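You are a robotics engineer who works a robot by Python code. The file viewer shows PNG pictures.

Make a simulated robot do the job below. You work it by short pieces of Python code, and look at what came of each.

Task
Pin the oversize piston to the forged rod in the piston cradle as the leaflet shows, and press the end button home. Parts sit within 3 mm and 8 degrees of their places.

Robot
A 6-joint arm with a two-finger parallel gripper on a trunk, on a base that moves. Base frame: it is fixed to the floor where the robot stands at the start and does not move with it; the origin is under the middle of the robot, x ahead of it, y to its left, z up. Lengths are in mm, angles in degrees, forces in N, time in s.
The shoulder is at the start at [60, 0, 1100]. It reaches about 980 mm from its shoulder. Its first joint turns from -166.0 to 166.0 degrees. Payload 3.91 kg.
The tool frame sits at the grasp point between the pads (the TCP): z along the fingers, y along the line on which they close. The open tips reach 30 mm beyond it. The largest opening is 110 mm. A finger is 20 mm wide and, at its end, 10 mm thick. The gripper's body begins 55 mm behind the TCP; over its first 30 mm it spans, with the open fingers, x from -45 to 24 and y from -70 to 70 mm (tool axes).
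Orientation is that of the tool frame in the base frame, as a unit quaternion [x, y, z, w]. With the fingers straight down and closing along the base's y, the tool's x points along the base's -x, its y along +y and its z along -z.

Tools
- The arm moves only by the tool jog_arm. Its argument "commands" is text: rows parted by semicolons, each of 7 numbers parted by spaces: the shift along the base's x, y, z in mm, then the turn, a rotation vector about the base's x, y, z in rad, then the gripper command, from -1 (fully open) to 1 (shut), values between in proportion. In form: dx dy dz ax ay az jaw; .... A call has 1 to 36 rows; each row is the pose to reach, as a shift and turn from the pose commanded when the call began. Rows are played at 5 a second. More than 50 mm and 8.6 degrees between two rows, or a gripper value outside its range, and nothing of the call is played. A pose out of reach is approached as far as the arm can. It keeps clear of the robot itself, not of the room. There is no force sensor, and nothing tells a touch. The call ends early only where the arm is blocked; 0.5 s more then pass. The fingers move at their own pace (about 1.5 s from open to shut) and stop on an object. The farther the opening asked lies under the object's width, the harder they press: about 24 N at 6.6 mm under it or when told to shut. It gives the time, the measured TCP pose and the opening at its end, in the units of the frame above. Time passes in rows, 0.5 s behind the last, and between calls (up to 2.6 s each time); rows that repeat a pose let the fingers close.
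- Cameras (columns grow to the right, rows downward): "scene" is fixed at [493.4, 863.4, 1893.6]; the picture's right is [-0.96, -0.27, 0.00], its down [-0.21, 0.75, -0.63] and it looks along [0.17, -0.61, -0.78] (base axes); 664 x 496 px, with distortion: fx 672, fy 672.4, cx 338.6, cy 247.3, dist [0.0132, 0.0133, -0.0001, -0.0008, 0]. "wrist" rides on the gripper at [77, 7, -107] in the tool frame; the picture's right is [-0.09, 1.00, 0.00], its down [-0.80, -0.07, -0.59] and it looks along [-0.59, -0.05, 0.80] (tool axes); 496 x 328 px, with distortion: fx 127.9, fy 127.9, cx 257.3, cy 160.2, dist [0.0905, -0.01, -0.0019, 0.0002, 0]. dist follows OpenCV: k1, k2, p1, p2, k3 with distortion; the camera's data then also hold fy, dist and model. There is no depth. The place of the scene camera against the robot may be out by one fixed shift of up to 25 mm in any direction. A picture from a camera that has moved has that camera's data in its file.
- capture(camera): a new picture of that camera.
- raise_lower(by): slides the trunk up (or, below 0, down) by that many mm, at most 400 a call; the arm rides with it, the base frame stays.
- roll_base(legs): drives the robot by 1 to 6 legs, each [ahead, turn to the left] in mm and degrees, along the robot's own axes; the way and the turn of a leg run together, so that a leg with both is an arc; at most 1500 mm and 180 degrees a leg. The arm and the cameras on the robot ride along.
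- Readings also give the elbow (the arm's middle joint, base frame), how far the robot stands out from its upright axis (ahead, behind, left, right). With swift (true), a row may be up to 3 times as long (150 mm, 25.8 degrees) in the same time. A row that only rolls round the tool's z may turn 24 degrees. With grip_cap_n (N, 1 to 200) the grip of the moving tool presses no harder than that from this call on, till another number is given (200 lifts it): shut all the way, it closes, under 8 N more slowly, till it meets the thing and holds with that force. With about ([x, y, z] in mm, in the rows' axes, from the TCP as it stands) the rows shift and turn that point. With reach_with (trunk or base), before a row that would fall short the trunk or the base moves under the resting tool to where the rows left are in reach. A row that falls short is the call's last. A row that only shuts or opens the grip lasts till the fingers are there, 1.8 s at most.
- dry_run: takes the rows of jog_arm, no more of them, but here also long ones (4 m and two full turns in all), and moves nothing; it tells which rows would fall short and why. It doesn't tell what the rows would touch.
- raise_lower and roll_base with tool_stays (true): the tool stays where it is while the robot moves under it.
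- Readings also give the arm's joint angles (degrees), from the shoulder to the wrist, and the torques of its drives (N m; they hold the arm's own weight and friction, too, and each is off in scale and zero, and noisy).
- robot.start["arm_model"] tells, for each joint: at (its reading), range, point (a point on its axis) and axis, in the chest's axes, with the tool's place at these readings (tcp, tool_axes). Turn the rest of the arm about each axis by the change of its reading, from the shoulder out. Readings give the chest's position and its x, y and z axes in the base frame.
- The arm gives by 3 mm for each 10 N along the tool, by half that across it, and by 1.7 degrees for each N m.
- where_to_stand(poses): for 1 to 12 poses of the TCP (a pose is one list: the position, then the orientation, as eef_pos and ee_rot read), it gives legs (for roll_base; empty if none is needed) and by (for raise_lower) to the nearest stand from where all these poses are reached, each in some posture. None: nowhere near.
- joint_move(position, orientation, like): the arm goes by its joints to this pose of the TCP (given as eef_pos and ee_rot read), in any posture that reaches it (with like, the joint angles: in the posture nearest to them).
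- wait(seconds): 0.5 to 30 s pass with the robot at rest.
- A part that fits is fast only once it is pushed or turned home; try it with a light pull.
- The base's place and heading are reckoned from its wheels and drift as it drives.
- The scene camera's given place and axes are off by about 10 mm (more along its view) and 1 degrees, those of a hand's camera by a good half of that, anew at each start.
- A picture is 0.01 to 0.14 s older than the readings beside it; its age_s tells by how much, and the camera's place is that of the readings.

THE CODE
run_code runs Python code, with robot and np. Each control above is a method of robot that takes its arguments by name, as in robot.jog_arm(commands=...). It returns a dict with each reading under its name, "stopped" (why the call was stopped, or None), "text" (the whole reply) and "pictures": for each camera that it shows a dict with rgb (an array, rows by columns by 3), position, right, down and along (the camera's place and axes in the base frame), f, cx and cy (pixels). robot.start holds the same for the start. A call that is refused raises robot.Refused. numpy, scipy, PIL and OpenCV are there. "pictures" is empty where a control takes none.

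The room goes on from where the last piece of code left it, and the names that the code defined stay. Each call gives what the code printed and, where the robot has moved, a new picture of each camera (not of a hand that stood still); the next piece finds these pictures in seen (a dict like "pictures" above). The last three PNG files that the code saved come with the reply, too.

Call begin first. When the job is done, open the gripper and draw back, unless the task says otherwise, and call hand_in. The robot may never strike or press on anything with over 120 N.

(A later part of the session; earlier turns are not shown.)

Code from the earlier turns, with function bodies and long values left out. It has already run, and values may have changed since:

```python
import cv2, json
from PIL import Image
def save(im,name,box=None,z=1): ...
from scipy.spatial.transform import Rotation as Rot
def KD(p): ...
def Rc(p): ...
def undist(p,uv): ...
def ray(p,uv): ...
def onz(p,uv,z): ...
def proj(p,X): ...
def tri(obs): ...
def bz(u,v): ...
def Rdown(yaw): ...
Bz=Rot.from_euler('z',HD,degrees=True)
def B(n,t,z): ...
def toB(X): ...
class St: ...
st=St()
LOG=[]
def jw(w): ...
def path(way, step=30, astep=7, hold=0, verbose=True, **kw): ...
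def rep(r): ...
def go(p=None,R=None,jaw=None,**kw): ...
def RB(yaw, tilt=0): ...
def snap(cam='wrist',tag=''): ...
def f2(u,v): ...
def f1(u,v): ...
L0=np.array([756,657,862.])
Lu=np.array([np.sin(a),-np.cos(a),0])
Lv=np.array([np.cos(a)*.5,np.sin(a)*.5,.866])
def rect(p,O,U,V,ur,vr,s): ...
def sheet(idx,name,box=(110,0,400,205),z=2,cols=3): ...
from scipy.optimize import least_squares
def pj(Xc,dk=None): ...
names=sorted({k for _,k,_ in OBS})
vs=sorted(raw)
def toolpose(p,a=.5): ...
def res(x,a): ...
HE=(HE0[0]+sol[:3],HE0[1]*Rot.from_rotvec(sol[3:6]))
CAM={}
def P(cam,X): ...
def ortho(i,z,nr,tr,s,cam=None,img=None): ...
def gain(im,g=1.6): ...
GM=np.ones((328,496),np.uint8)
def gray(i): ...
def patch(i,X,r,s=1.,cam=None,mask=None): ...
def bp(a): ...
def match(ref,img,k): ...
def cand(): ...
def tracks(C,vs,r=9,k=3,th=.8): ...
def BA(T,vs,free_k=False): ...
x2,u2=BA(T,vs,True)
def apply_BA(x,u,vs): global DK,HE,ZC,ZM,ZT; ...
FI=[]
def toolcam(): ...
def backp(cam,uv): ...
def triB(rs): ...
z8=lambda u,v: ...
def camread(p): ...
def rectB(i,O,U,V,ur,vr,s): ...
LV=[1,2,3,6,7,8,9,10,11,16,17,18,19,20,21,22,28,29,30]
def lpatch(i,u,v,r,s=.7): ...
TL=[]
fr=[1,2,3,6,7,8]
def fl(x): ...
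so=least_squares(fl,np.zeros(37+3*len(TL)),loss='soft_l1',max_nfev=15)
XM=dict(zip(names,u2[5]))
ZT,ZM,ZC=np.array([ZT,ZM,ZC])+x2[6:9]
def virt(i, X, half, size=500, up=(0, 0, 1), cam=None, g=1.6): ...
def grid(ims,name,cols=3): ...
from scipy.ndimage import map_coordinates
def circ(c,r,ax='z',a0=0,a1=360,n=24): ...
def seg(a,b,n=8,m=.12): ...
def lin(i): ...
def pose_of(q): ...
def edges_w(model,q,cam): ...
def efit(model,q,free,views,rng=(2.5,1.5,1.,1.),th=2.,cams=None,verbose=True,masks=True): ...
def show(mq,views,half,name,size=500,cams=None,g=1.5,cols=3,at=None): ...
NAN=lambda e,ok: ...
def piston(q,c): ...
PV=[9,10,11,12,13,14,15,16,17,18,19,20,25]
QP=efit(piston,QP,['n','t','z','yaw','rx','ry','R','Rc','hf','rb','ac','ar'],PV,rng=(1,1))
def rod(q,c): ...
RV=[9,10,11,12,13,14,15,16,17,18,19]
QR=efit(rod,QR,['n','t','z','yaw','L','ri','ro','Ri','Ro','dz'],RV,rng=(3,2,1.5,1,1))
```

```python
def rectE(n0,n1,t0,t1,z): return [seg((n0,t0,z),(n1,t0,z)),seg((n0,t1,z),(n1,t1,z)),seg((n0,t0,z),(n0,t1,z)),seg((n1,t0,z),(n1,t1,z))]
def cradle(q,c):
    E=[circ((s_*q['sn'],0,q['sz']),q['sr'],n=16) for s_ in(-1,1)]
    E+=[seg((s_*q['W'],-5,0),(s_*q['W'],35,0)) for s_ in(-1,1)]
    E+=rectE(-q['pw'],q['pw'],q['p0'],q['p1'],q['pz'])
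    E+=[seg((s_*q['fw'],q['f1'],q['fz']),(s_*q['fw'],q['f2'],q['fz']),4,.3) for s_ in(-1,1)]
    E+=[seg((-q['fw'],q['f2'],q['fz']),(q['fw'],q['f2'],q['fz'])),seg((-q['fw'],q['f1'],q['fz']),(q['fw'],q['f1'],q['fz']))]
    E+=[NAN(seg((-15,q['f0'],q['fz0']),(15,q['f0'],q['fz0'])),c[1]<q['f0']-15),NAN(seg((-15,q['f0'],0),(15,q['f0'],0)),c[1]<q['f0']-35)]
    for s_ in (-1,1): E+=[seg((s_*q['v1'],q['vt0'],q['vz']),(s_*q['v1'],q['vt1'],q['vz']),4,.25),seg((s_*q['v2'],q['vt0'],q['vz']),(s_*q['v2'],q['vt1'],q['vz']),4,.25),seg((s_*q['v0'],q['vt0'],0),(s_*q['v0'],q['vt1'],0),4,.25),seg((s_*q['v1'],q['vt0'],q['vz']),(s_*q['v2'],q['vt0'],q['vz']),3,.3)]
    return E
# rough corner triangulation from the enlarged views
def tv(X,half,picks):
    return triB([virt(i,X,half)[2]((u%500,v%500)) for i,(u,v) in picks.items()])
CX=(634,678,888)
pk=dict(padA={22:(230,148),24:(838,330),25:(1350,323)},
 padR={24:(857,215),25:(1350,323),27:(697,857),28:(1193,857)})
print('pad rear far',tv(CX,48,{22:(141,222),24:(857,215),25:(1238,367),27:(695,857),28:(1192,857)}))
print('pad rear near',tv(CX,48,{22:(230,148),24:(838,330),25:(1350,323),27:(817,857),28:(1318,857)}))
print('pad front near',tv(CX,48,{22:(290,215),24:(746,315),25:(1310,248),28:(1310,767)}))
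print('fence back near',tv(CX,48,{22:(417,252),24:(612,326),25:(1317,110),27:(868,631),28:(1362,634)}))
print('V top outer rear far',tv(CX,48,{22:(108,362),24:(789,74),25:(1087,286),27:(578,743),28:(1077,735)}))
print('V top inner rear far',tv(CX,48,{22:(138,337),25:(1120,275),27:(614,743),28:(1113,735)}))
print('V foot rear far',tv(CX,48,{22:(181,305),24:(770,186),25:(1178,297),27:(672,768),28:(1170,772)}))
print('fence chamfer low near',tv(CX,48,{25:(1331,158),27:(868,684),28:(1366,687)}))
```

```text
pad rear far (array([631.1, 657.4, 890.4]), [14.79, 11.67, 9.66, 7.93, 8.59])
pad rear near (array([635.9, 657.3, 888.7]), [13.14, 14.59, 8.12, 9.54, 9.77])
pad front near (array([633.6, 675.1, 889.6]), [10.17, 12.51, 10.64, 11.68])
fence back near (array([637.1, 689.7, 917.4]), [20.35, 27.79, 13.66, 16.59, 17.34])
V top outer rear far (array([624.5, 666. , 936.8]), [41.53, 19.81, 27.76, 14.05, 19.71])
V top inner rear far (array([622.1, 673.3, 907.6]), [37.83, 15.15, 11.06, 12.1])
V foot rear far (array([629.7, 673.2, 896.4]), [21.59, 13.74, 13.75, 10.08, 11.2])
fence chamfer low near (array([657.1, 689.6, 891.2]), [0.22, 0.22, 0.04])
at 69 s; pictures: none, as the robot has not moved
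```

```python
print('pad rear far',tv(CX,48,{22:(141,222),24:(857,215),25:(1350,323),27:(817,857),28:(1318,857)}))
print('pad rear near',tv(CX,48,{22:(230,148),24:(838,330),25:(1238,367),27:(695,857),28:(1192,857)}))
print('pad front near',tv(CX,48,{22:(290,215),24:(746,315),25:(1201,285),28:(1192,767)}))
print('fence back near',tv(CX,48,{22:(417,252),24:(612,326),25:(1107,172),27:(638,633),28:(1140,634)}))
print('V top outer rear near',tv(CX,48,{22:(370,130),24:(722,415),25:(1087,286),27:(578,743),28:(1077,735)}))
print('V top inner rear near',tv(CX,48,{22:(347,153),25:(1120,275),27:(614,743),28:(1113,735)}))
print('V foot rear near',tv(CX,48,{22:(306,202),24:(739,331),25:(1178,297),27:(672,768),28:(1170,772)}))
print('V foot front near',tv(CX,48,{22:(345,241),24:(683,324)}))
grid([virt(i,(632,560,888),70)[0] for i in (20,21,22,24,25,29)],'a.png')
grid([virt(i,XM['btn']-[0,0,5],20,size=300,g=1.1)[0] for i in (9,10,11,13,15,17,18,19,20,25)]+[virt(i,XM['pin']-[0,0,15],30,size=300,g=2)[0] for i in (8,9,11,13,14,15,17,18,19,12)],'b.png',5)
```

```text
pad rear far (array([645.9, 658.1, 882.7]), [0.58, 0.47, 0.31, 0.26, 0.48])
pad rear near (array([622.5, 658.8, 882.1]), [0.7, 0.03, 0.53, 0.18, 0.2])
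pad front near (array([622.8, 677.3, 883.2]), [0.38, 0.58, 0.56, 0.19])
fence back near (array([613.5, 699.5, 897.2]), [0.5, 0.33, 0.34, 0.39, 0.2])
V top outer rear near (array([602.2, 677.9, 895.3]), [0.64, 0.71, 0.28, 0.33, 0.18])
V top inner rear near (array([608.7, 678. , 895. ]), [0.27, 0.38, 0.23, 0.14])
V foot rear near (array([618.6, 677.5, 881.7]), [0.39, 0.82, 0.02, 0.46, 0.4])
V foot front near (array([618.6, 688.8, 883.3]), [0.22, 0.22])
at 69 s; pictures: a.png, b.png
```

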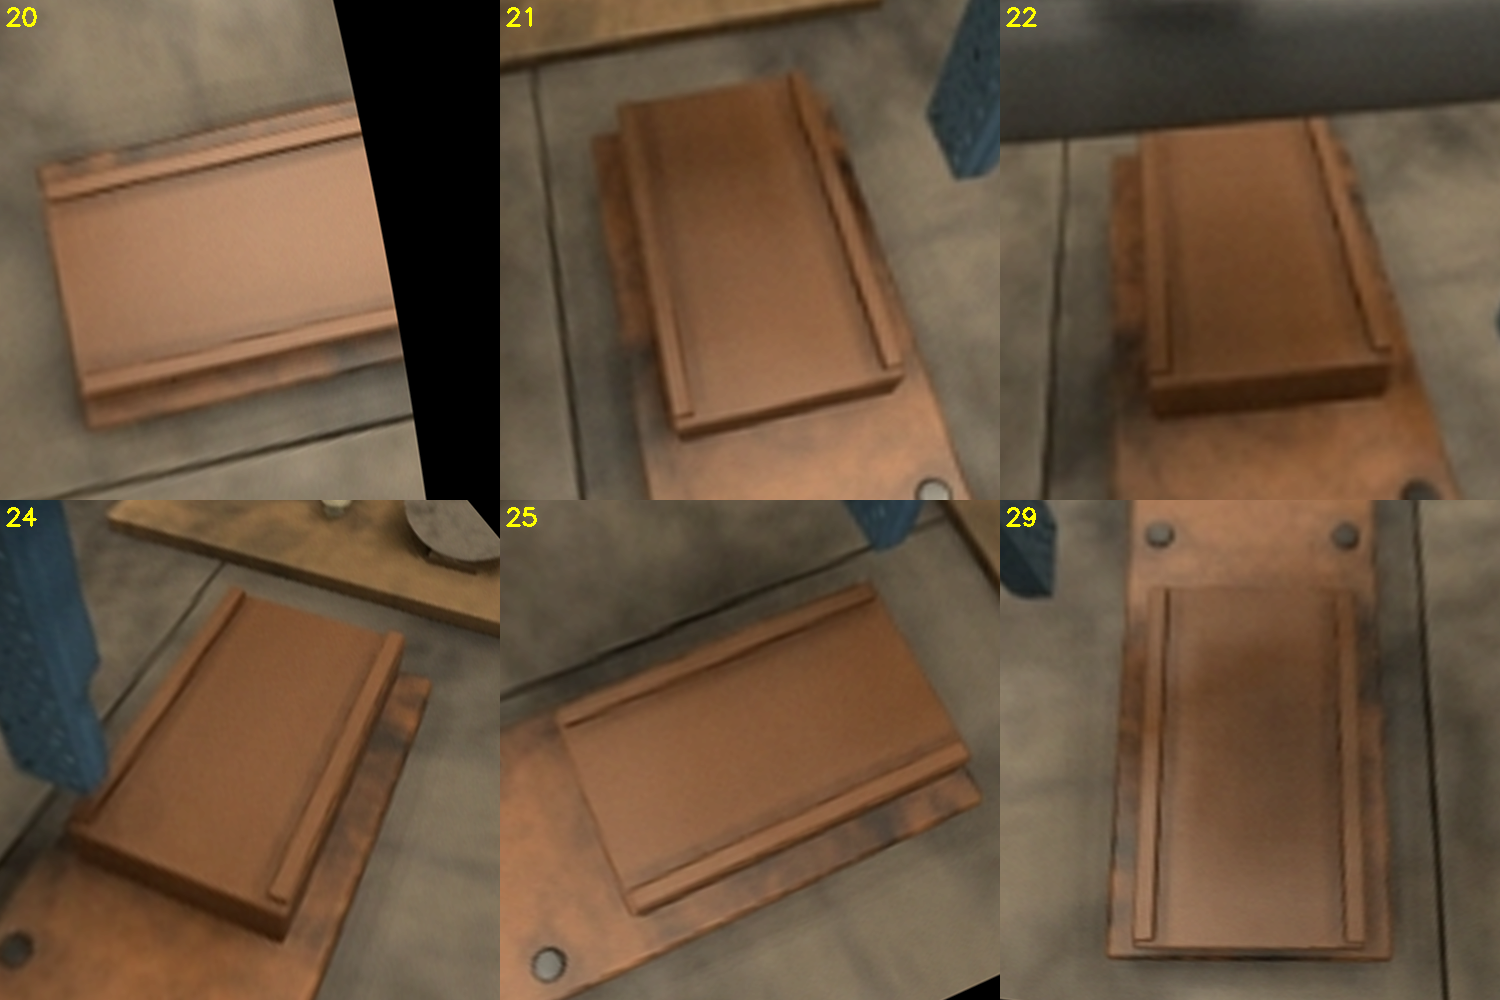

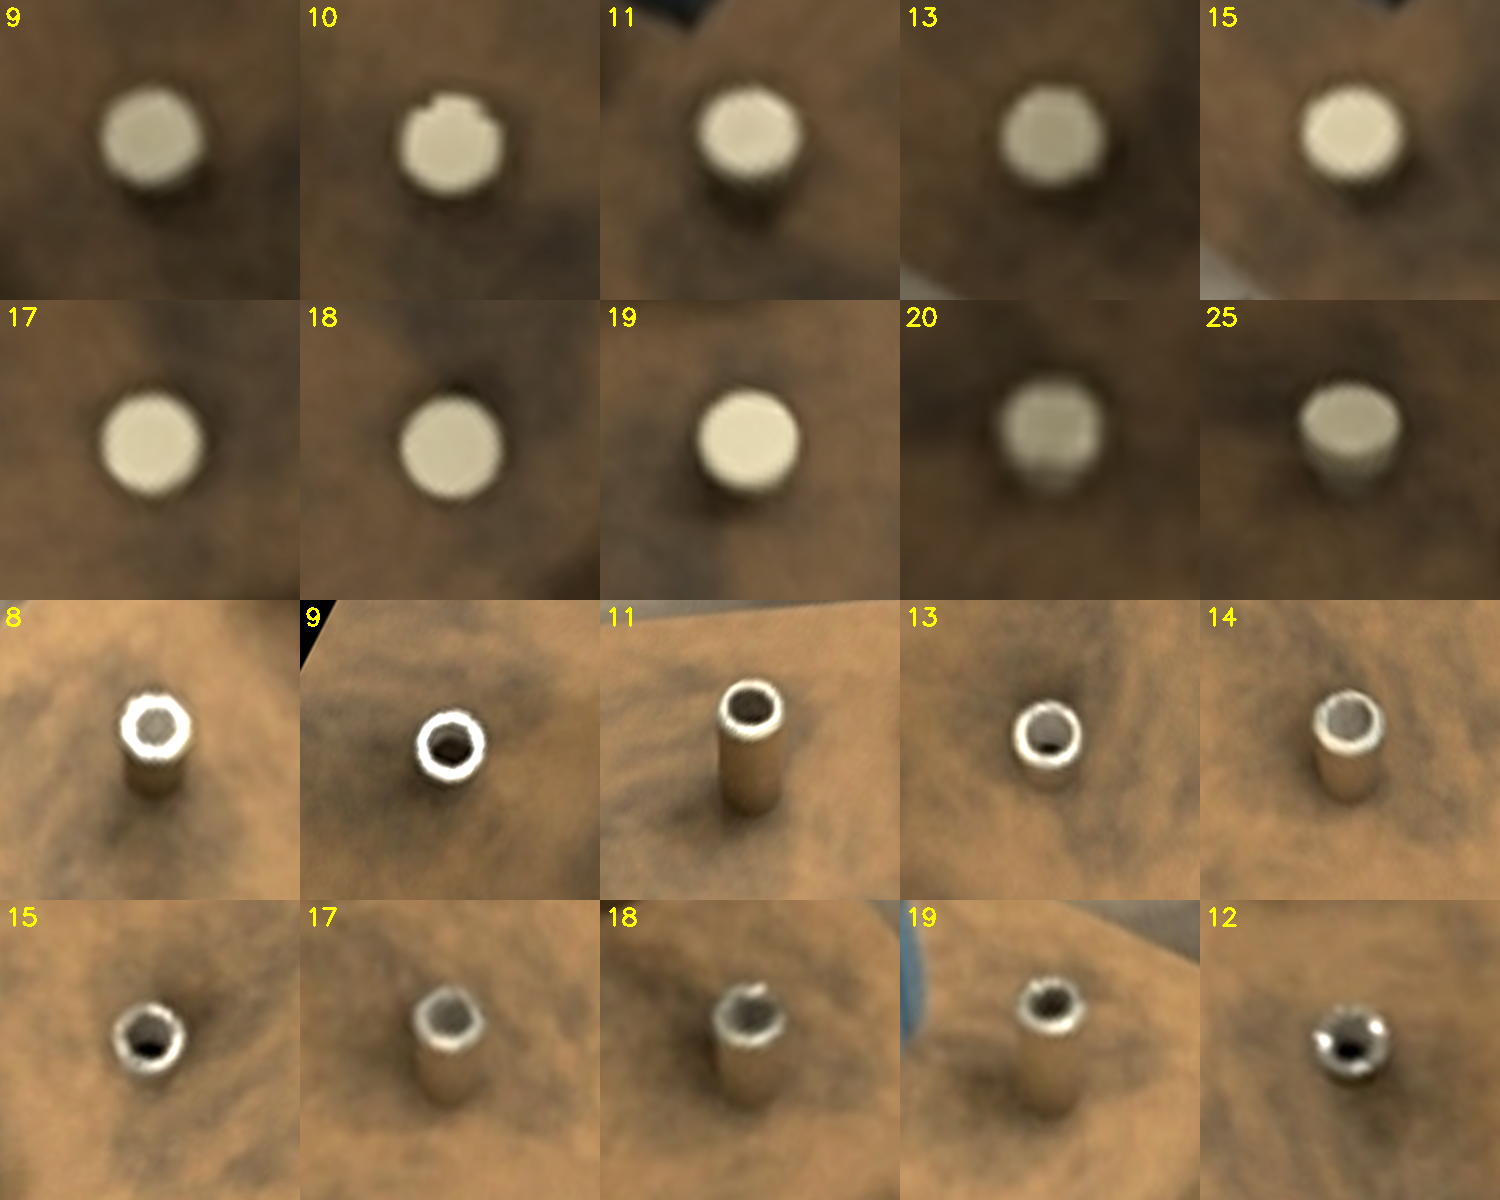

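```python
def cradle(q,c):
    E=[circ((s_*q['sn'],0,q['sz']),q['sr'],n=16) for s_ in(-1,1)]
    E+=rectE(-q['pw'],q['pw'],q['p0'],q['p1'],q['pz'])
    E+=[seg((s_*q['fw'],q['f1'],q['fz']),(s_*q['fw'],q['f2'],q['fz']),4,.3) for s_ in(-1,1)]
    E+=[seg((-q['fw'],q['f2'],q['fz']),(q['fw'],q['f2'],q['fz'])),seg((-q['fw'],q['f1'],q['fz']),(q['fw'],q['f1'],q['fz']))]
    E+=[seg((-15,q['f0'],q['fz0']),(15,q['f0'],q['fz0'])),NAN(seg((-13,q['f0'],0),(13,q['f0'],0)),c[1]<q['f0']-35)]
    for s_ in (-1,1): E+=[seg((s_*q['v1'],q['vt0'],q['vz']),(s_*q['v1'],q['vt1'],q['vz']),4,.25),seg((s_*q['v2'],q['vt0'],q['vz']),(s_*q['v2'],q['vt1'],q['vz']),4,.25),seg((s_*q['v0'],q['vt0'],q['vz0']),(s_*q['v0'],q['vt1'],q['vz0']),4,.25),seg((s_*q['v1'],q['vt0'],q['vz']),(s_*q['v2'],q['vt0'],q['vz']),3,.3)]
    return E
QC=dict(n=633.6,t=632.7,z=879,yaw=1.1,sn=30,sz=0.3,sr=4.2,pw=11.8,p0=25.7,p1=44.5,pz=3.6,fw=22,f0=57.5,f1=60.5,f2=66.5,fz=18,fz0=12.5,v0=15.8,vz0=3,v1=25.8,v2=32.3,vz=16,vt0=45,vt1=56)
CV=[21,22,23,24,25,26,27,28]
QC=efit(cradle,QC,[k for k in QC if k!='z'],CV,rng=(1.5,1,1))
show([(cradle,QC)],(22,24,25,26,27,28),48,'a.png',at=CX)
BX=(632,560,888)
print('bed front far',tv(BX,70,{21:(675,428),22:(1151,387),24:(68,830)}))
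print('bed front near',tv(BX,70,{21:(904,375),22:(1392,363),24:(290,916),25:(638,914)}))
print('rail inner front near',tv(BX,70,{21:(886,367),22:(1374,350),24:(270,893),25:(625,890),29:(1170,591)}))
print('rail inner front far',tv(BX,70,{21:(692,413),22:(1171,369),25:(567,724),29:(1338,592)}))
print('rail inner rear far',tv(BX,70,{20:(84,377),24:(246,596),25:(874,596),29:(1347,940)}))
print('rail inner rear near',tv(BX,70,{20:(50,200),21:(787,75),24:(387,632),25:(962,741),29:(1153,940)}))
def disc(q,c): return [circ((0,0,0),q['r'])]
def tube(q,c): return [circ((0,0,0),q['r']),circ((0,0,0),q['ri'])]
QB=efit(disc,dict(n=654.6,t=412.4,z=878.5,r=6.5),['n','t','z','r'],[9,10,11,13,14,15,16,17,18,19,25],rng=(1.5,1))
QN=efit(tube,dict(n=597.8,t=338.1,z=899.1,r=6.3,ri=4),['n','t','z','r','ri'],[9,11,13,14,15,16,17,18,19],rng=(1,.8))
```

```text
n=633.63(0.04) t=632.75(0.04) yaw=1.15(0.05) sn=30.00(0.05) sz=0.25(0.16) sr=4.67(0.03) pw=11.42(0.05) p0=25.43(0.07) p1=44.32(0.10) pz=4.16(0.17) fw=21.72(0.07) f0=56.70(0.08) f1=60.21(0.09) f2=66.67(0.10) fz=18.52(0.18) fz0=13.99(0.17) v0=15.53(0.09) vz0=1.10(0.47) v1=25.76(0.06) v2=32.79(0.07) vz=16.37(0.19) vt0=44.17(0.10) vt1=54.77(15.00) | n 977 med 0.10
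bed front far (array([661.6, 604.7, 894.8]), [0.31, 0.22, 0.37])
bed front near (array([604. , 604.7, 892.5]), [0.55, 0.18, 0.65, 0.28])
rail inner front near (array([609.6, 603.8, 898.5]), [0.37, 0.64, 0.76, 0.9, 0.69])
rail inner front far (array([656.8, 602.5, 898.1]), [0.23, 0.46, 0.47, 0.34])
rail inner rear far (array([655.1, 509.7, 897. ]), [0.1, 0.67, 0.5, 0.22])
rail inner rear near (array([607.8, 510.7, 898.7]), [0.61, 0.29, 0.4, 0.61, 0.25])
n=654.59(0.04) t=412.24(0.04) z=878.81(0.11) r=6.32(0.03) | n 267 med 0.09
n=598.06(0.04) t=338.27(0.05) z=899.62(0.12) r=6.14(0.04) ri=4.19(0.04) | n 425 med 0.20
at 69 s; pictures: a.png
```

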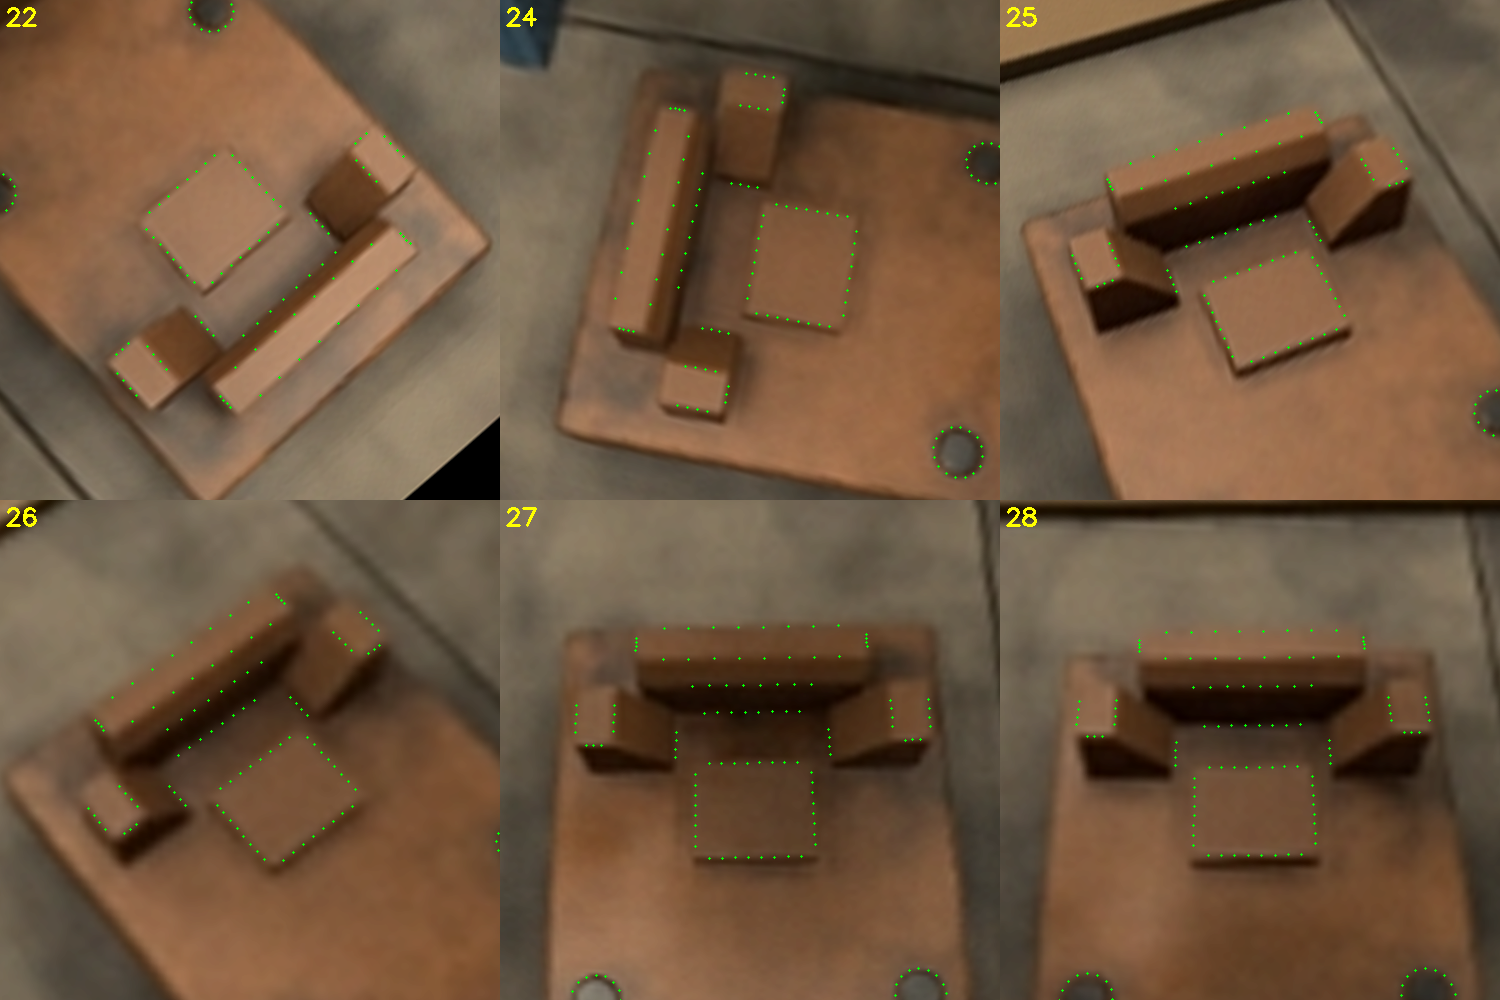

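```python
T=tracks(cand(),vs);x3,u3=BA(T,vs,True)
MAP=[]
for (c,ob,_),X in zip(T,u3[4]):
    ps=[patch(i,c[:3],15) for i,_ in ob];ps=[(bp(p[0])[6:-6,6:-6],p[1]) for p in ps if p is not None]
    if len(ps)>=3: MAP.append((c[:3],sum(a*min(s_,1)**2 for a,s_ in ps)/sum(min(s_,1)**2 for a,s_ in ps)))
print(len(MAP))
def fmask(w):
    m=np.ones((328,496),np.uint8)
    cv2.fillPoly(m,[np.array([(0,327),(90,245),(125,195),(197,193),(318,188),(385,186),(410,235),(495,300),(495,327)])],0)
    for sy in(-1,1):
        for (th,z0,z1) in ((11,20.5,-10),(19,0,-50),(30,-30,-55)):
            pts=np.array([(x,sy*(w/2+y),z) for x in(-10,12) for y in(-1,th) for z in(z0,z1)])
            cv2.fillConvexPoly(m,cv2.convexHull(P(toolcam(),pts).round().astype(np.int32)),0)
    m[:3]=0;m[:,:3]=0;m[:,-3:]=0
    return m
def localize(i,verbose=True):
    p=LOG[i];p['mask']=fmask(p['w']);t0=toB(p['eef']);R0=Bz.inv()*Rot.from_quat(p['q'])
    def cam(x):
        R=Rot.from_rotvec(x[3:]/100)*R0;return (t0+x[:3]+R.apply(HE[0]),(R*HE[1]).as_matrix())
    x=np.zeros(6)
    for it in range(2):
        cm=cam(x);Xs=[];us=[]
        for X,tp in MAP:
            if np.linalg.norm(X[:2]-t0[:2])>260: continue
            q=patch(i,X,15,cam=cm)
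            if q is None or q[1]<.4: continue
            m=match(tp.astype(np.float32),bp(q[0])[3:-3,3:-3],3)
            if m and m[1]>.8: Xs.append(X);us.append(P(cm,X+np.r_[m[0],0]))
        if len(Xs)<8: print('few matches',len(Xs));break
        Xs=np.array(Xs);us=np.array(us)
        so=least_squares(lambda x:np.r_[((P(cam(x),Xs)-us)/.2).ravel(),x/[.6,.6,.6,.1,.1,.15]],x,loss='cauchy');x=so.x
    CAM[i]=cam(x);p['tcp']=t0+x[:3];p['R']=Rot.from_rotvec(x[3:]/100)*R0
    if verbose: print('view',i,'tcp',p['tcp'].round(2).tolist(),'vis-read',x[:3].round(2).tolist(),'rot vs cmd',np.degrees((p['R']*(Bz.inv()*Rot.from_quat(p['cmd'][1])).inv()).as_rotvec()).round(2).tolist(),'n',len(Xs),'w',p['w'])
    return p['tcp']
def look(tag=''):
    p=snap(tag=tag);localize(p['i']);return p
for i in FI: localize(i)
```

```text
med px 0.06719692092386254 manual 0.20351485999651686
x [-1.5, 2.73, -0.3, 0.18, -0.24, -0.75, -0.19, -0.12, 0.02, -0.05, -0.08, 0.12, -0.32, -0.35, 0.07, -0.02]
sd [0.31, 0.17, 2.52, 0.13, 0.07, 0.09, 2.5, 2.5, 2.5, 0.06, 0.07, 0.22, 0.05, 0.15, 0.07, 0.02]
dv sd [0.49, 0.44, 0.59, 0.04, 0.06, 0.12]
435
view 31 tcp [642.88, 539.22, 964.02] vis-read [-1.12, 0.3, 0.72] rot vs cmd [-0.01, 0.05, 0.02] n 105 w 110.2
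view 32 tcp [643.06, 539.19, 963.76] vis-read [-1.12, 0.2, 0.76] rot vs cmd [-0.01, 0.05, 0.01] n 118 w 80.0
view 33 tcp [643.03, 539.24, 963.78] vis-read [-1.0, 0.41, 0.68] rot vs cmd [-0.1, 0.12, 0.04] n 132 w 50.0
view 34 tcp [643.28, 539.18, 964.52] vis-read [-0.85, 0.31, 0.62] rot vs cmd [-0.06, 0.16, 0.03] n 148 w 25.1
view 35 tcp [643.37, 539.1, 964.39] vis-read [-0.98, 0.25, 0.79] rot vs cmd [-0.03, 0.12, 0.02] n 158 w 0.1
at 69 s; pictures: none, as the robot has not moved
```

```python
YAW=90-1.15
go(B(599.4,405,965),RB(YAW),jw(70),hold=3);look()
for d in [(1,0,0),(1,0,0),(-1,0,0),(-1,0,0),(0,1,0),(0,1,0),(0,-1,0),(0,-1,0),(0,0,-2),(0,0,-2),(0,0,2)]:
    go(st.p+B(*d),hold=2,verbose=False);p=snap();t=localize(p['i'],False);print(d,'cmd',toB(st.p),'vis-cmd',(t-toB(st.p)).round(2).tolist(),'read-cmd',toB(p['eef']-st.p))
```

```text
t 70.5 B [598.  404.  966.1] errB [-1.4 -1.   1.1] rot err [0.1 0.3 0.1] w 69.6 q [10.7, 25.6, 0.0, 117.6, -0.1, 37.2, -99.9] tau [-0.8, -18.45, 0.73, -6.48, -0.2, -0.16, 0.05]
view 36 tcp [598.98, 403.83, 965.78] vis-read [0.94, -0.16, -0.32] rot vs cmd [0.12, 0.39, 0.1] n 115 w 69.6
(1, 0, 0) cmd [600.4 405.  965. ] vis-cmd [-0.39, -1.04, 1.29] read-cmd [-0.3  0.1  1.2]
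(1, 0, 0) cmd [601.4 405.  965. ] vis-cmd [0.2, -1.24, 1.0] read-cmd [ 0.4 -2.1  0. ]
(-1, 0, 0) cmd [600.4 405.  965. ] vis-cmd [1.15, -1.21, 0.88] read-cmd [ 1.4 -2.1 -0.1]
(-1, 0, 0) cmd [599.4 405.  965. ] vis-cmd [0.91, -1.01, 0.73] read-cmd [ 1.4 -0.9  0.5]
(0, 1, 0) cmd [599.4 406.  965. ] vis-cmd [0.19, -0.75, 0.33] read-cmd [ 0.3 -0.7 -0.1]
(0, 1, 0) cmd [599.4 407.  965. ] vis-cmd [0.53, -0.31, 0.14] read-cmd [ 0.4  0.6 -0.6]
(0, -1, 0) cmd [599.4 406.  965. ] vis-cmd [0.56, 0.64, 0.14] read-cmd [ 0.4  1.5 -0.6]
(0, -1, 0) cmd [599.4 405.  965. ] vis-cmd [0.34, -1.14, -0.09] read-cmd [ 0.6 -1.3  0.6]
(0, 0, -2) cmd [599.4 405.  963. ] vis-cmd [0.57, -0.54, 0.06] read-cmd [ 0.9 -1.   0.3]
(0, 0, -2) cmd [599.4 405.  961. ] vis-cmd [1.38, 0.17, -0.17] read-cmd [0.8 0.2 0.2]
(0, 0, 2) cmd [599.4 405.  963. ] vis-cmd [0.9, -0.46, -0.37] read-cmd [ 1.5 -0.4  0.1]
at 78 s; pictures: scene, wrist
```

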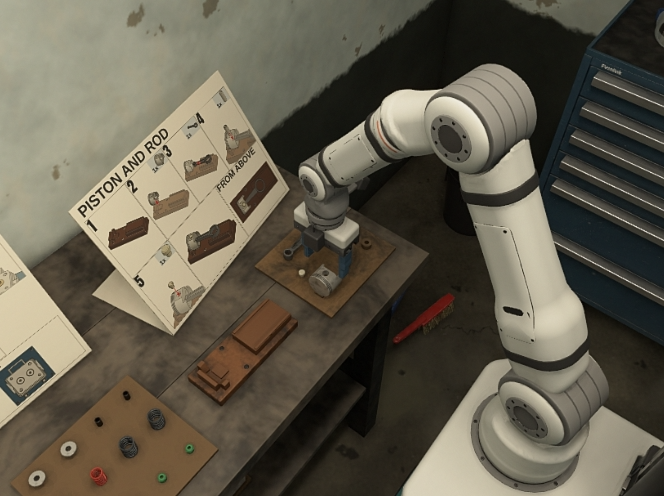

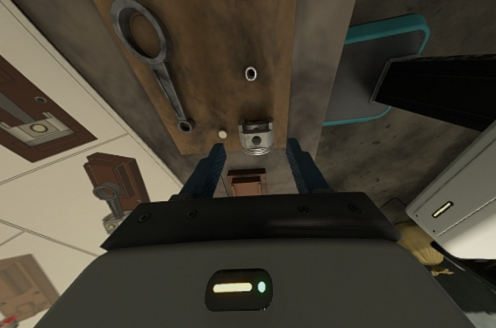

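```python
def servo(tg,tol=(.35,.35,.5),n=8,g=.7,axes=(1,1,1),verbose=True):
    tg=np.array(tg,float)
    for k in range(n+1):
        p=snap();t=localize(p['i'],False);e=(tg-t)*axes
        if verbose: print('  ',p['i'],'err',(tg-t).round(2).tolist(),'cmd-tg',(toB(st.p)-tg).round(1).tolist())
        if (np.abs(e)<tol).all() or k==n: break
        go(st.p+B(*np.clip(e*g,-3,3)),hold=1,verbose=False)
    return p
def roterr(p): return np.degrees((p['R']*(Bz.inv()*st.R).inv()).as_rotvec())
G=np.array([599.55,406.0,906.4])
go(B(*(G+[-.5,0,30])),step=15,hold=1);p=look()
go(B(*(G+[-.5,0,0])),step=8,hold=2);p=servo(G);print(roterr(p).round(2).tolist())
show([(piston,QP)],[p['i']],50,'a.png',size=800,cols=1)
```

```text
t 79.2 B [599.8 406.2 937. ] errB [0.7 0.2 0.6] rot err [0.1 0.3 0.1] w 69.6 q [10.5, 28.8, 0.0, 118.1, -0.2, 33.4, -99.6] tau [-0.27, -18.99, 0.54, -6.24, -0.07, -0.13, -0.01]
view 48 tcp [599.85, 405.58, 937.55] vis-read [0.08, -0.6, 0.55] rot vs cmd [0.09, 0.35, 0.07] n 91 w 69.6
t 80.5 B [598.6 405.5 906.5] errB [-0.4 -0.5  0.1] rot err [0.1 0.3 0.1] w 69.6 q [10.7, 32.3, 0.0, 118.8, -0.2, 29.3, -99.7] tau [-0.59, -19.55, 0.62, -5.51, -0.12, -0.14, 0.0]
   49 err [1.78, 1.32, -0.57] cmd-tg [-0.5, -0.0, -0.0]
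   50 err [0.06, -0.19, -0.26] cmd-tg [0.7, 0.9, -0.4]
[-0.02, 0.36, 0.07]
at 81 s; pictures: scene, wrist, a.png
```

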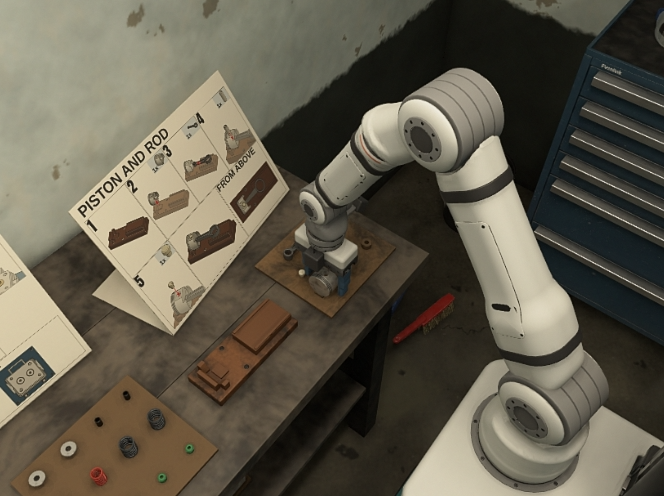

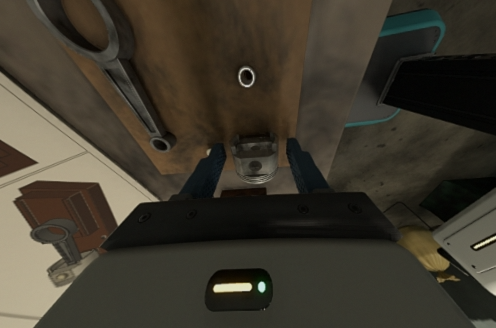

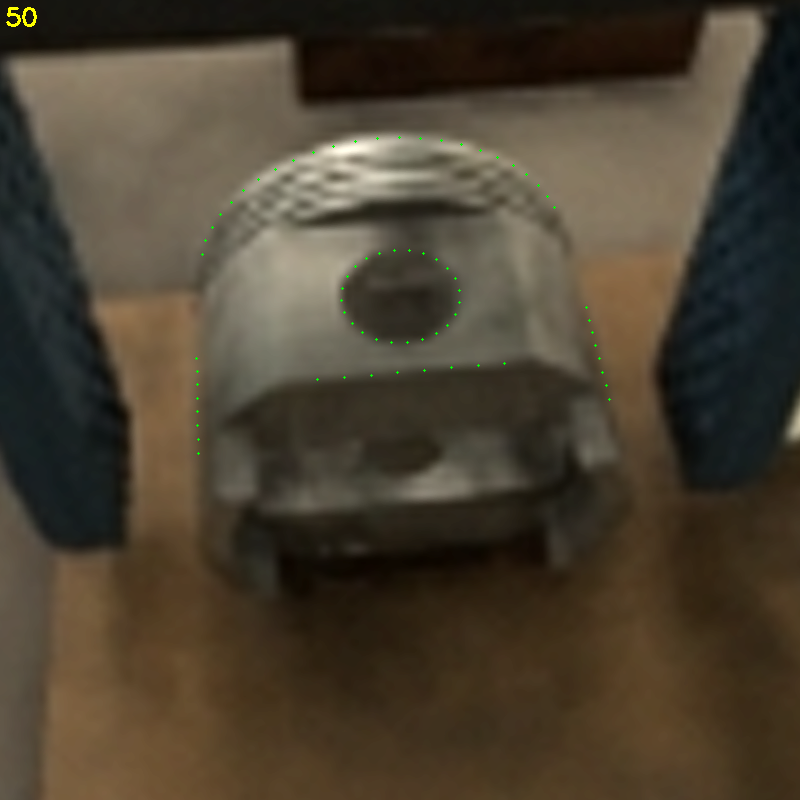

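```python
_,to,fro=virt(50,pose_of(QP)[1],50,800)
for uv in [(400,373),(400,432),(400,500),(400,549),(235,498),(600,462),(280,595)]:
    o,d=fro(uv);tt=398 if 300<uv[0]<500 else 390;X=o+d*(tt-o[1])/d[1];print(uv,X-pose_of(QP)[1])
go(jaw=jw(54),hold=1)
go(jaw=1,hold=3,grip_cap_n=20);p1=look()
go(st.p+[0,0,12],step=4,hold=1);p2=look()
def rel(p,q):  # part pose in the tool frame
    R,o=pose_of(q);return p['R'].inv().apply(o-p['tcp']),p['R'].inv()*R
def place(p,rl,q):
    o=p['tcp']+p['R'].apply(rl[0]);e=(p['R']*rl[1]).as_euler('zyx',degrees=True);q=dict(q);q.update(n=o[0],t=o[1],z=o[2],yaw=-e[0],ry=e[1],rx=e[2]);return q
RLP=rel(p1,QP);print(RLP[0])
q=place(p2,RLP,QP);print(q)
q2=efit(piston,q,['n','t','z','rx'],[p2['i']],rng=(1.5,1))
show([(piston,q)],[p2['i']],50,'a.png',size=800,cols=1)
```

```text
(400, 373) [ -1.3 -10.3  20.7]
(400, 432) [ -1.3 -10.3   9.1]
(400, 500) [ -1.3 -10.3  -7. ]
(400, 549) [ -1.3 -10.3 -20.7]
(235, 498) [-20.  -18.3  12.4]
(600, 462) [ 19.6 -18.3  11.2]
(280, 595) [-17.5 -18.3 -13.3]
t 82.0 B [599.9 405.8 906.8] errB [-0.4 -1.1  0.8] rot err [0.  0.4 0.1] w 54.5 q [10.5, 32.5, 0.0, 118.5, -0.2, 29.4, -99.5] tau [-0.26, -19.31, 0.7, -5.8, -0.09, -0.1, 0.0]
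t 83.4 B [599.9 405.7 906.7] errB [-0.4 -1.2  0.7] rot err [0.2 0.  0.1] w 49.4 q [10.6, 32.4, 0.0, 118.7, 0.4, 29.0, -100.2] tau [-0.27, -18.99, 0.88, -5.42, -0.12, -0.16, -0.05]
view 51 tcp [599.55, 406.06, 906.4] vis-read [-0.3, 0.38, -0.3] rot vs cmd [0.24, 0.03, 0.08] n 89 w 49.4
t 84.4 B [601.  405.9 917.8] errB [ 0.8 -1.  -0.2] rot err [0.3 0.1 0.1] w 49.4 q [10.6, 31.0, 0.0, 118.3, 0.5, 30.7, -100.2] tau [-1.01, -20.13, 0.69, -6.59, -0.02, -0.08, 0.03]
view 52 tcp [601.18, 405.91, 918.75] vis-read [0.13, -0.02, 0.95] rot vs cmd [0.29, 0.02, 0.11] n 103 w 49.4
[-2.2  0.2 10.6]
{'n': np.float64(600.9977105979185), 't': np.float64(408.150181529273), 'z': np.float64(908.1865461795126), 'yaw': np.float64(1.1491666339102817), 'rx': np.float64(0.4300530736989315), 'ry': np.float64(-5.6067697297319424e-05), 'R': np.float64(24.970501090969364), 'Rc': np.float64(24.376882425182618), 'hf': np.float64(21.005494820371897), 'rb': np.float64(6.490719793704383), 'ac': np.float64(20.817646220978204), 'ar': np.float64(10.214200480917004)}
n=601.46(0.26) t=411.90(2.36) z=905.38(2.05) rx=4.28(1.88) | n 60 med 0.10
at 84 s; pictures: scene, wrist, a.png
```

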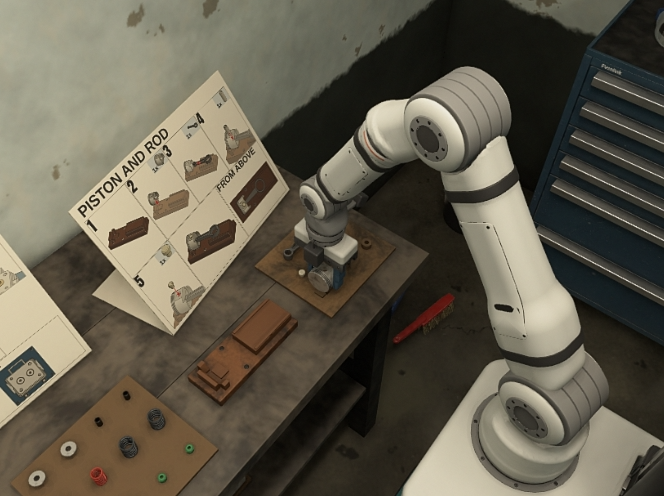

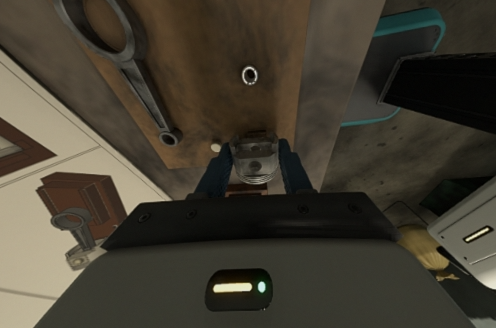

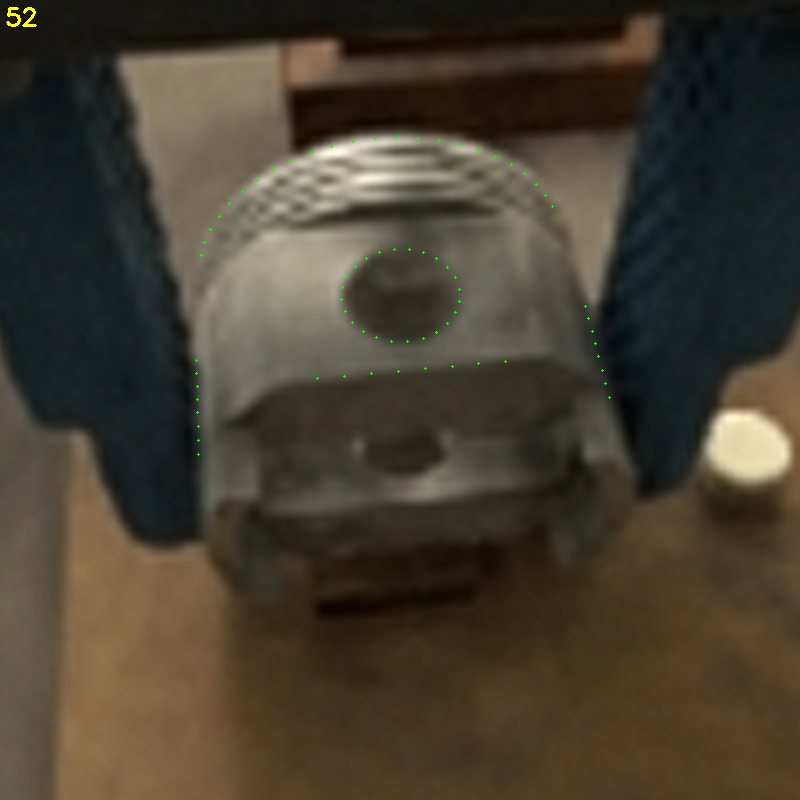

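```python
Rcr,Ocr=pose_of(QC)
def CR(a,u,z): return Ocr+Rcr.apply([a,u,z])
SEAT=CR(0,35.3,25.1);print(SEAT)
GT=SEAT-p2['R'].apply(RLP[0]);print(GT)
path([(B(600,407,965),None,None),(B(GT[0],GT[1],965),None,None)],step=22,hold=1)
go(B(*(GT+[0,0,22])),step=8,hold=2);p=servo(GT+[0,0,22],tol=(.4,.4,1));print(roterr(p).round(2).tolist())
show([(piston,place(p,RLP,QP)),(cradle,QC)],[p['i']],55,'a.png',size=800,cols=1)
```

```text
[634.3 668.  904.1]
[634.5 665.8 914.7]
t 88.0 B [635.1 665.6 967.5] errB [ 0.5 -0.2  2.5] rot err [0.2 0.  0.1] w 49.4 q [-19.9, 31.2, 0.0, 106.8, 0.2, 42.0, -69.4] tau [0.03, -21.39, 0.67, -7.21, 0.0, -0.19, -0.05]
t 89.2 B [633.1 666.1 935.1] errB [-1.4  0.3 -1.6] rot err [0.  0.  0.1] w 49.4 q [-20.0, 34.3, 0.0, 107.6, 0.1, 38.1, -69.3] tau [-0.53, -21.94, 0.95, -6.86, -0.15, -0.19, 0.02]
   53 err [0.58, -0.19, 1.01] cmd-tg [-0.0, -0.0, -0.0]
   54 err [-0.89, 0.13, -0.13] cmd-tg [0.4, -0.1, 0.7]
   55 err [-0.81, 0.03, -0.14] cmd-tg [-0.2, -0.0, 0.6]
   56 err [0.41, -0.24, -0.55] cmd-tg [-0.8, -0.0, 0.5]
   57 err [0.24, -0.2, -0.54] cmd-tg [-0.5, -0.2, 0.1]
[0.08, 0.09, 0.09]
at 92 s; pictures: scene, wrist, a.png
```

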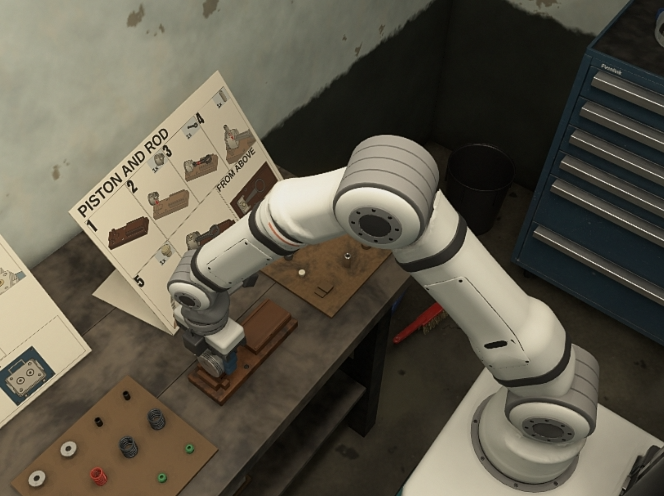

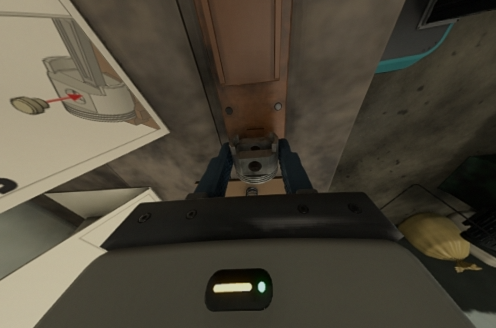

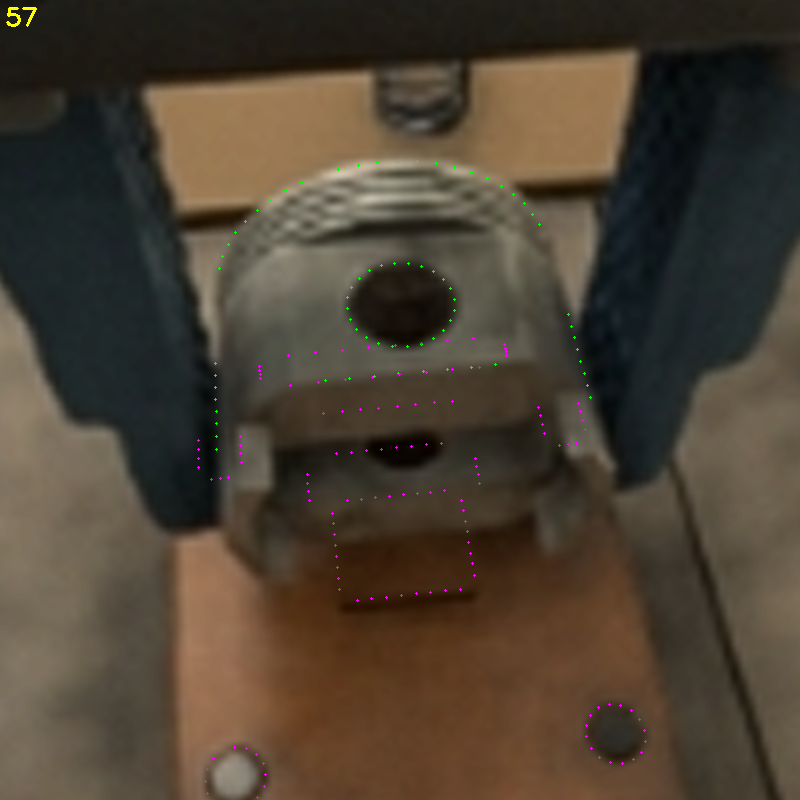

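```python
go(st.p+[0,0,-10],step=3,hold=1,verbose=False);p=servo(GT+[0,0,12],tol=(.4,.4,1.5),g=.6)
go(st.p+[0,0,-8],step=2,hold=1,verbose=False);p=servo(GT+[0,0,4],tol=(.4,.4,1.5),g=.6)
for k in range(4):
    go(st.p+[0,0,-1.5],hold=1,verbose=False);p=snap();t=localize(p['i'],False);print(p['i'],'vis-GT',(t-GT).round(2).tolist(),'cmd-GT',toB(st.p)-GT,st.r['joint torques'],roterr(p).round(2).tolist())
show([(piston,place(p,RLP,QP)),(cradle,QC)],[p['i']],55,'a.png',size=800,cols=1)
```

```text
58 err [1.28, 0.55, -0.33] cmd-tg [-0.5, -0.2, 0.1]
   59 err [1.22, 0.57, -0.43] cmd-tg [0.3, 0.1, -0.1]
   60 err [-0.58, -0.54, 0.31] cmd-tg [1.0, 0.5, -0.3]
   61 err [-0.73, 0.7, -0.68] cmd-tg [0.7, 0.2, -0.1]
   62 err [-0.11, 0.18, -0.23] cmd-tg [0.2, 0.6, -0.5]
   63 err [0.1, -0.59, -0.91] cmd-tg [0.2, 0.6, -0.5]
   64 err [-0.25, -0.58, 0.79] cmd-tg [0.3, 0.2, -1.1]
   65 err [-0.43, -0.54, 0.2] cmd-tg [0.1, -0.1, -0.6]
   66 err [0.01, 0.63, 0.28] cmd-tg [-0.1, -0.4, -0.5]
   67 err [0.16, 0.67, 0.32] cmd-tg [-0.1, -0.1, -0.3]
   68 err [-0.29, -0.29, 0.25] cmd-tg [-0.0, 0.3, -0.1]
69 vis-GT [-0.12, 0.36, 2.5] cmd-GT [-0.   0.3  2.4] [-1.21, -22.16, 0.58, -6.63, 0.06, -0.31, -0.01] [0.2, 0.01, 0.05]
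70 vis-GT [0.2, 0.52, 0.88] cmd-GT [-0.   0.3  0.9] [-0.6, -21.75, 0.62, -7.04, -0.14, -0.12, -0.04] [0.08, 0.08, 0.08]
71 vis-GT [-0.44, 0.0, -0.2] cmd-GT [-0.   0.3 -0.6] [-0.2, -20.93, 0.81, -6.56, -0.11, -0.17, -0.01] [0.14, 0.09, 0.1]
72 vis-GT [-0.29, -0.02, -0.21] cmd-GT [-0.   0.3 -2.1] [-0.35, -20.31, 0.76, -6.11, -0.05, -0.19, -0.02] [0.17, 0.15, 0.09]
at 101 s; pictures: scene, wrist, a.png
```

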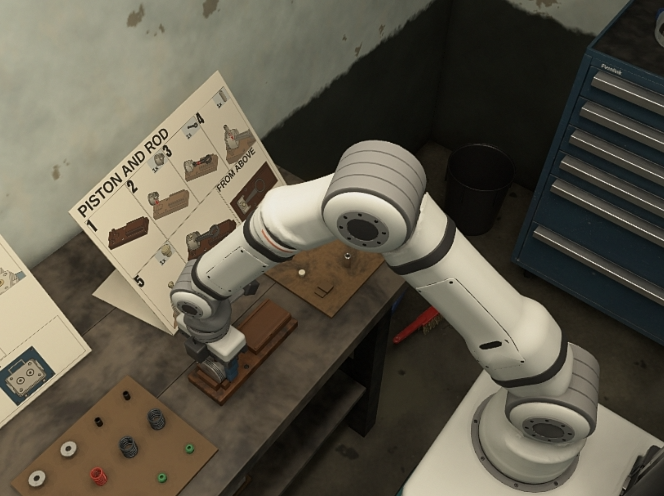

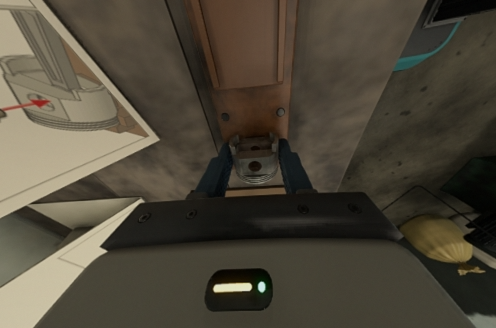

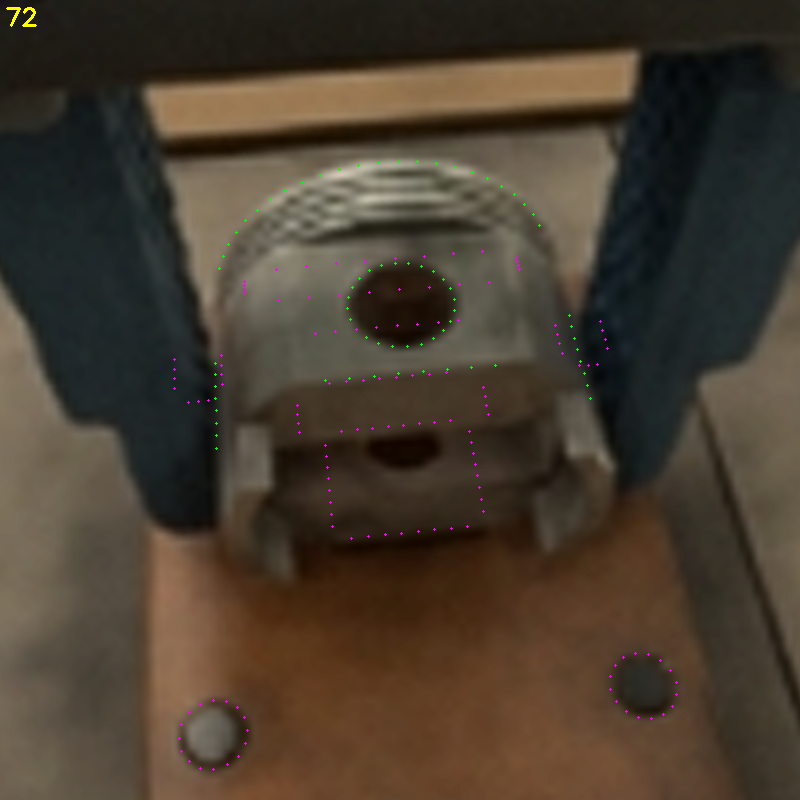

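```python
go(st.p+[0,0,1.2],hold=1,verbose=False)
go(jaw=jw(56),hold=2,verbose=False);go(jaw=jw(72),hold=2)
go(st.p+[0,0,45],step=8,hold=1);PV2=[look()['i']]
for n,t,z,y in [(634,730,962,YAW),(690,670,960,10),(634,610,960,-85),(640,640,975,0),(634,625,955,YAW),(634,600,925,YAW)]:
    go(B(n,t,z),RB(y),jaw=-1,hold=2,astep=8,verbose=False);PV2.append(look()['i'])
QP2=dict(QP);QP2.update(n=SEAT[0],t=SEAT[1],z=SEAT[2],rx=0,ry=0)
QP2=efit(piston,QP2,['n','t','z','yaw','rx','ry'],PV2,rng=(1.5,1))
print(Rcr.inv().apply(pose_of(QP2)[1]-Ocr))
show([(piston,QP2)],PV2[1:],42,'a.png',g=1.6)
```

```text
t 103.7 B [633.4 666.8 914.1] errB [-1.1  0.7  0.4] rot err [-0.   0.2  0.1] w 72.8 q [-20.1, 36.7, 0.0, 107.8, 0.2, 35.6, -69.3] tau [-0.51, -21.27, 0.71, -6.38, -0.09, -0.09, -0.02]
t 105.3 B [634.2 667.  960.1] errB [-0.3  0.9  1.4] rot err [0.  0.  0.1] w 72.8 q [-20.1, 31.9, 0.0, 107.0, 0.1, 41.2, -69.3] tau [-0.17, -20.13, 0.69, -7.36, -0.1, -0.04, -0.03]
view 73 tcp [634.09, 666.77, 959.94] vis-read [-0.07, -0.26, -0.16] rot vs cmd [0.03, 0.08, 0.11] n 103 w 72.8
view 74 tcp [634.11, 729.88, 964.64] vis-read [1.75, -0.39, -0.16] rot vs cmd [-0.03, 0.23, 0.08] n 69 w 110.2
view 75 tcp [690.67, 670.32, 960.78] vis-read [1.49, 1.07, -0.02] rot vs cmd [-0.04, 0.06, -0.18] n 86 w 110.2
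view 76 tcp [634.7, 609.07, 959.14] vis-read [0.97, 0.99, 0.84] rot vs cmd [-0.12, -0.0, 0.08] n 94 w 110.2
view 77 tcp [639.47, 640.26, 976.82] vis-read [-0.69, -0.34, 0.62] rot vs cmd [0.16, -0.3, -0.04] n 114 w 110.2
view 78 tcp [633.57, 625.21, 956.14] vis-read [-0.67, -0.69, -0.66] rot vs cmd [-0.14, 0.01, 0.11] n 118 w 110.2
view 79 tcp [634.5, 598.33, 926.45] vis-read [-0.11, 0.66, 0.25] rot vs cmd [-0.08, 0.09, 0.0] n 88 w 110.2
n=634.50(0.05) t=668.36(0.10) z=904.16(0.11) yaw=1.20(0.19) rx=0.68(0.30) ry=-0.19(0.20) | n 439 med 0.11
[ 0.2 35.6 25.2]
at 119 s; pictures: scene, wrist, a.png
```

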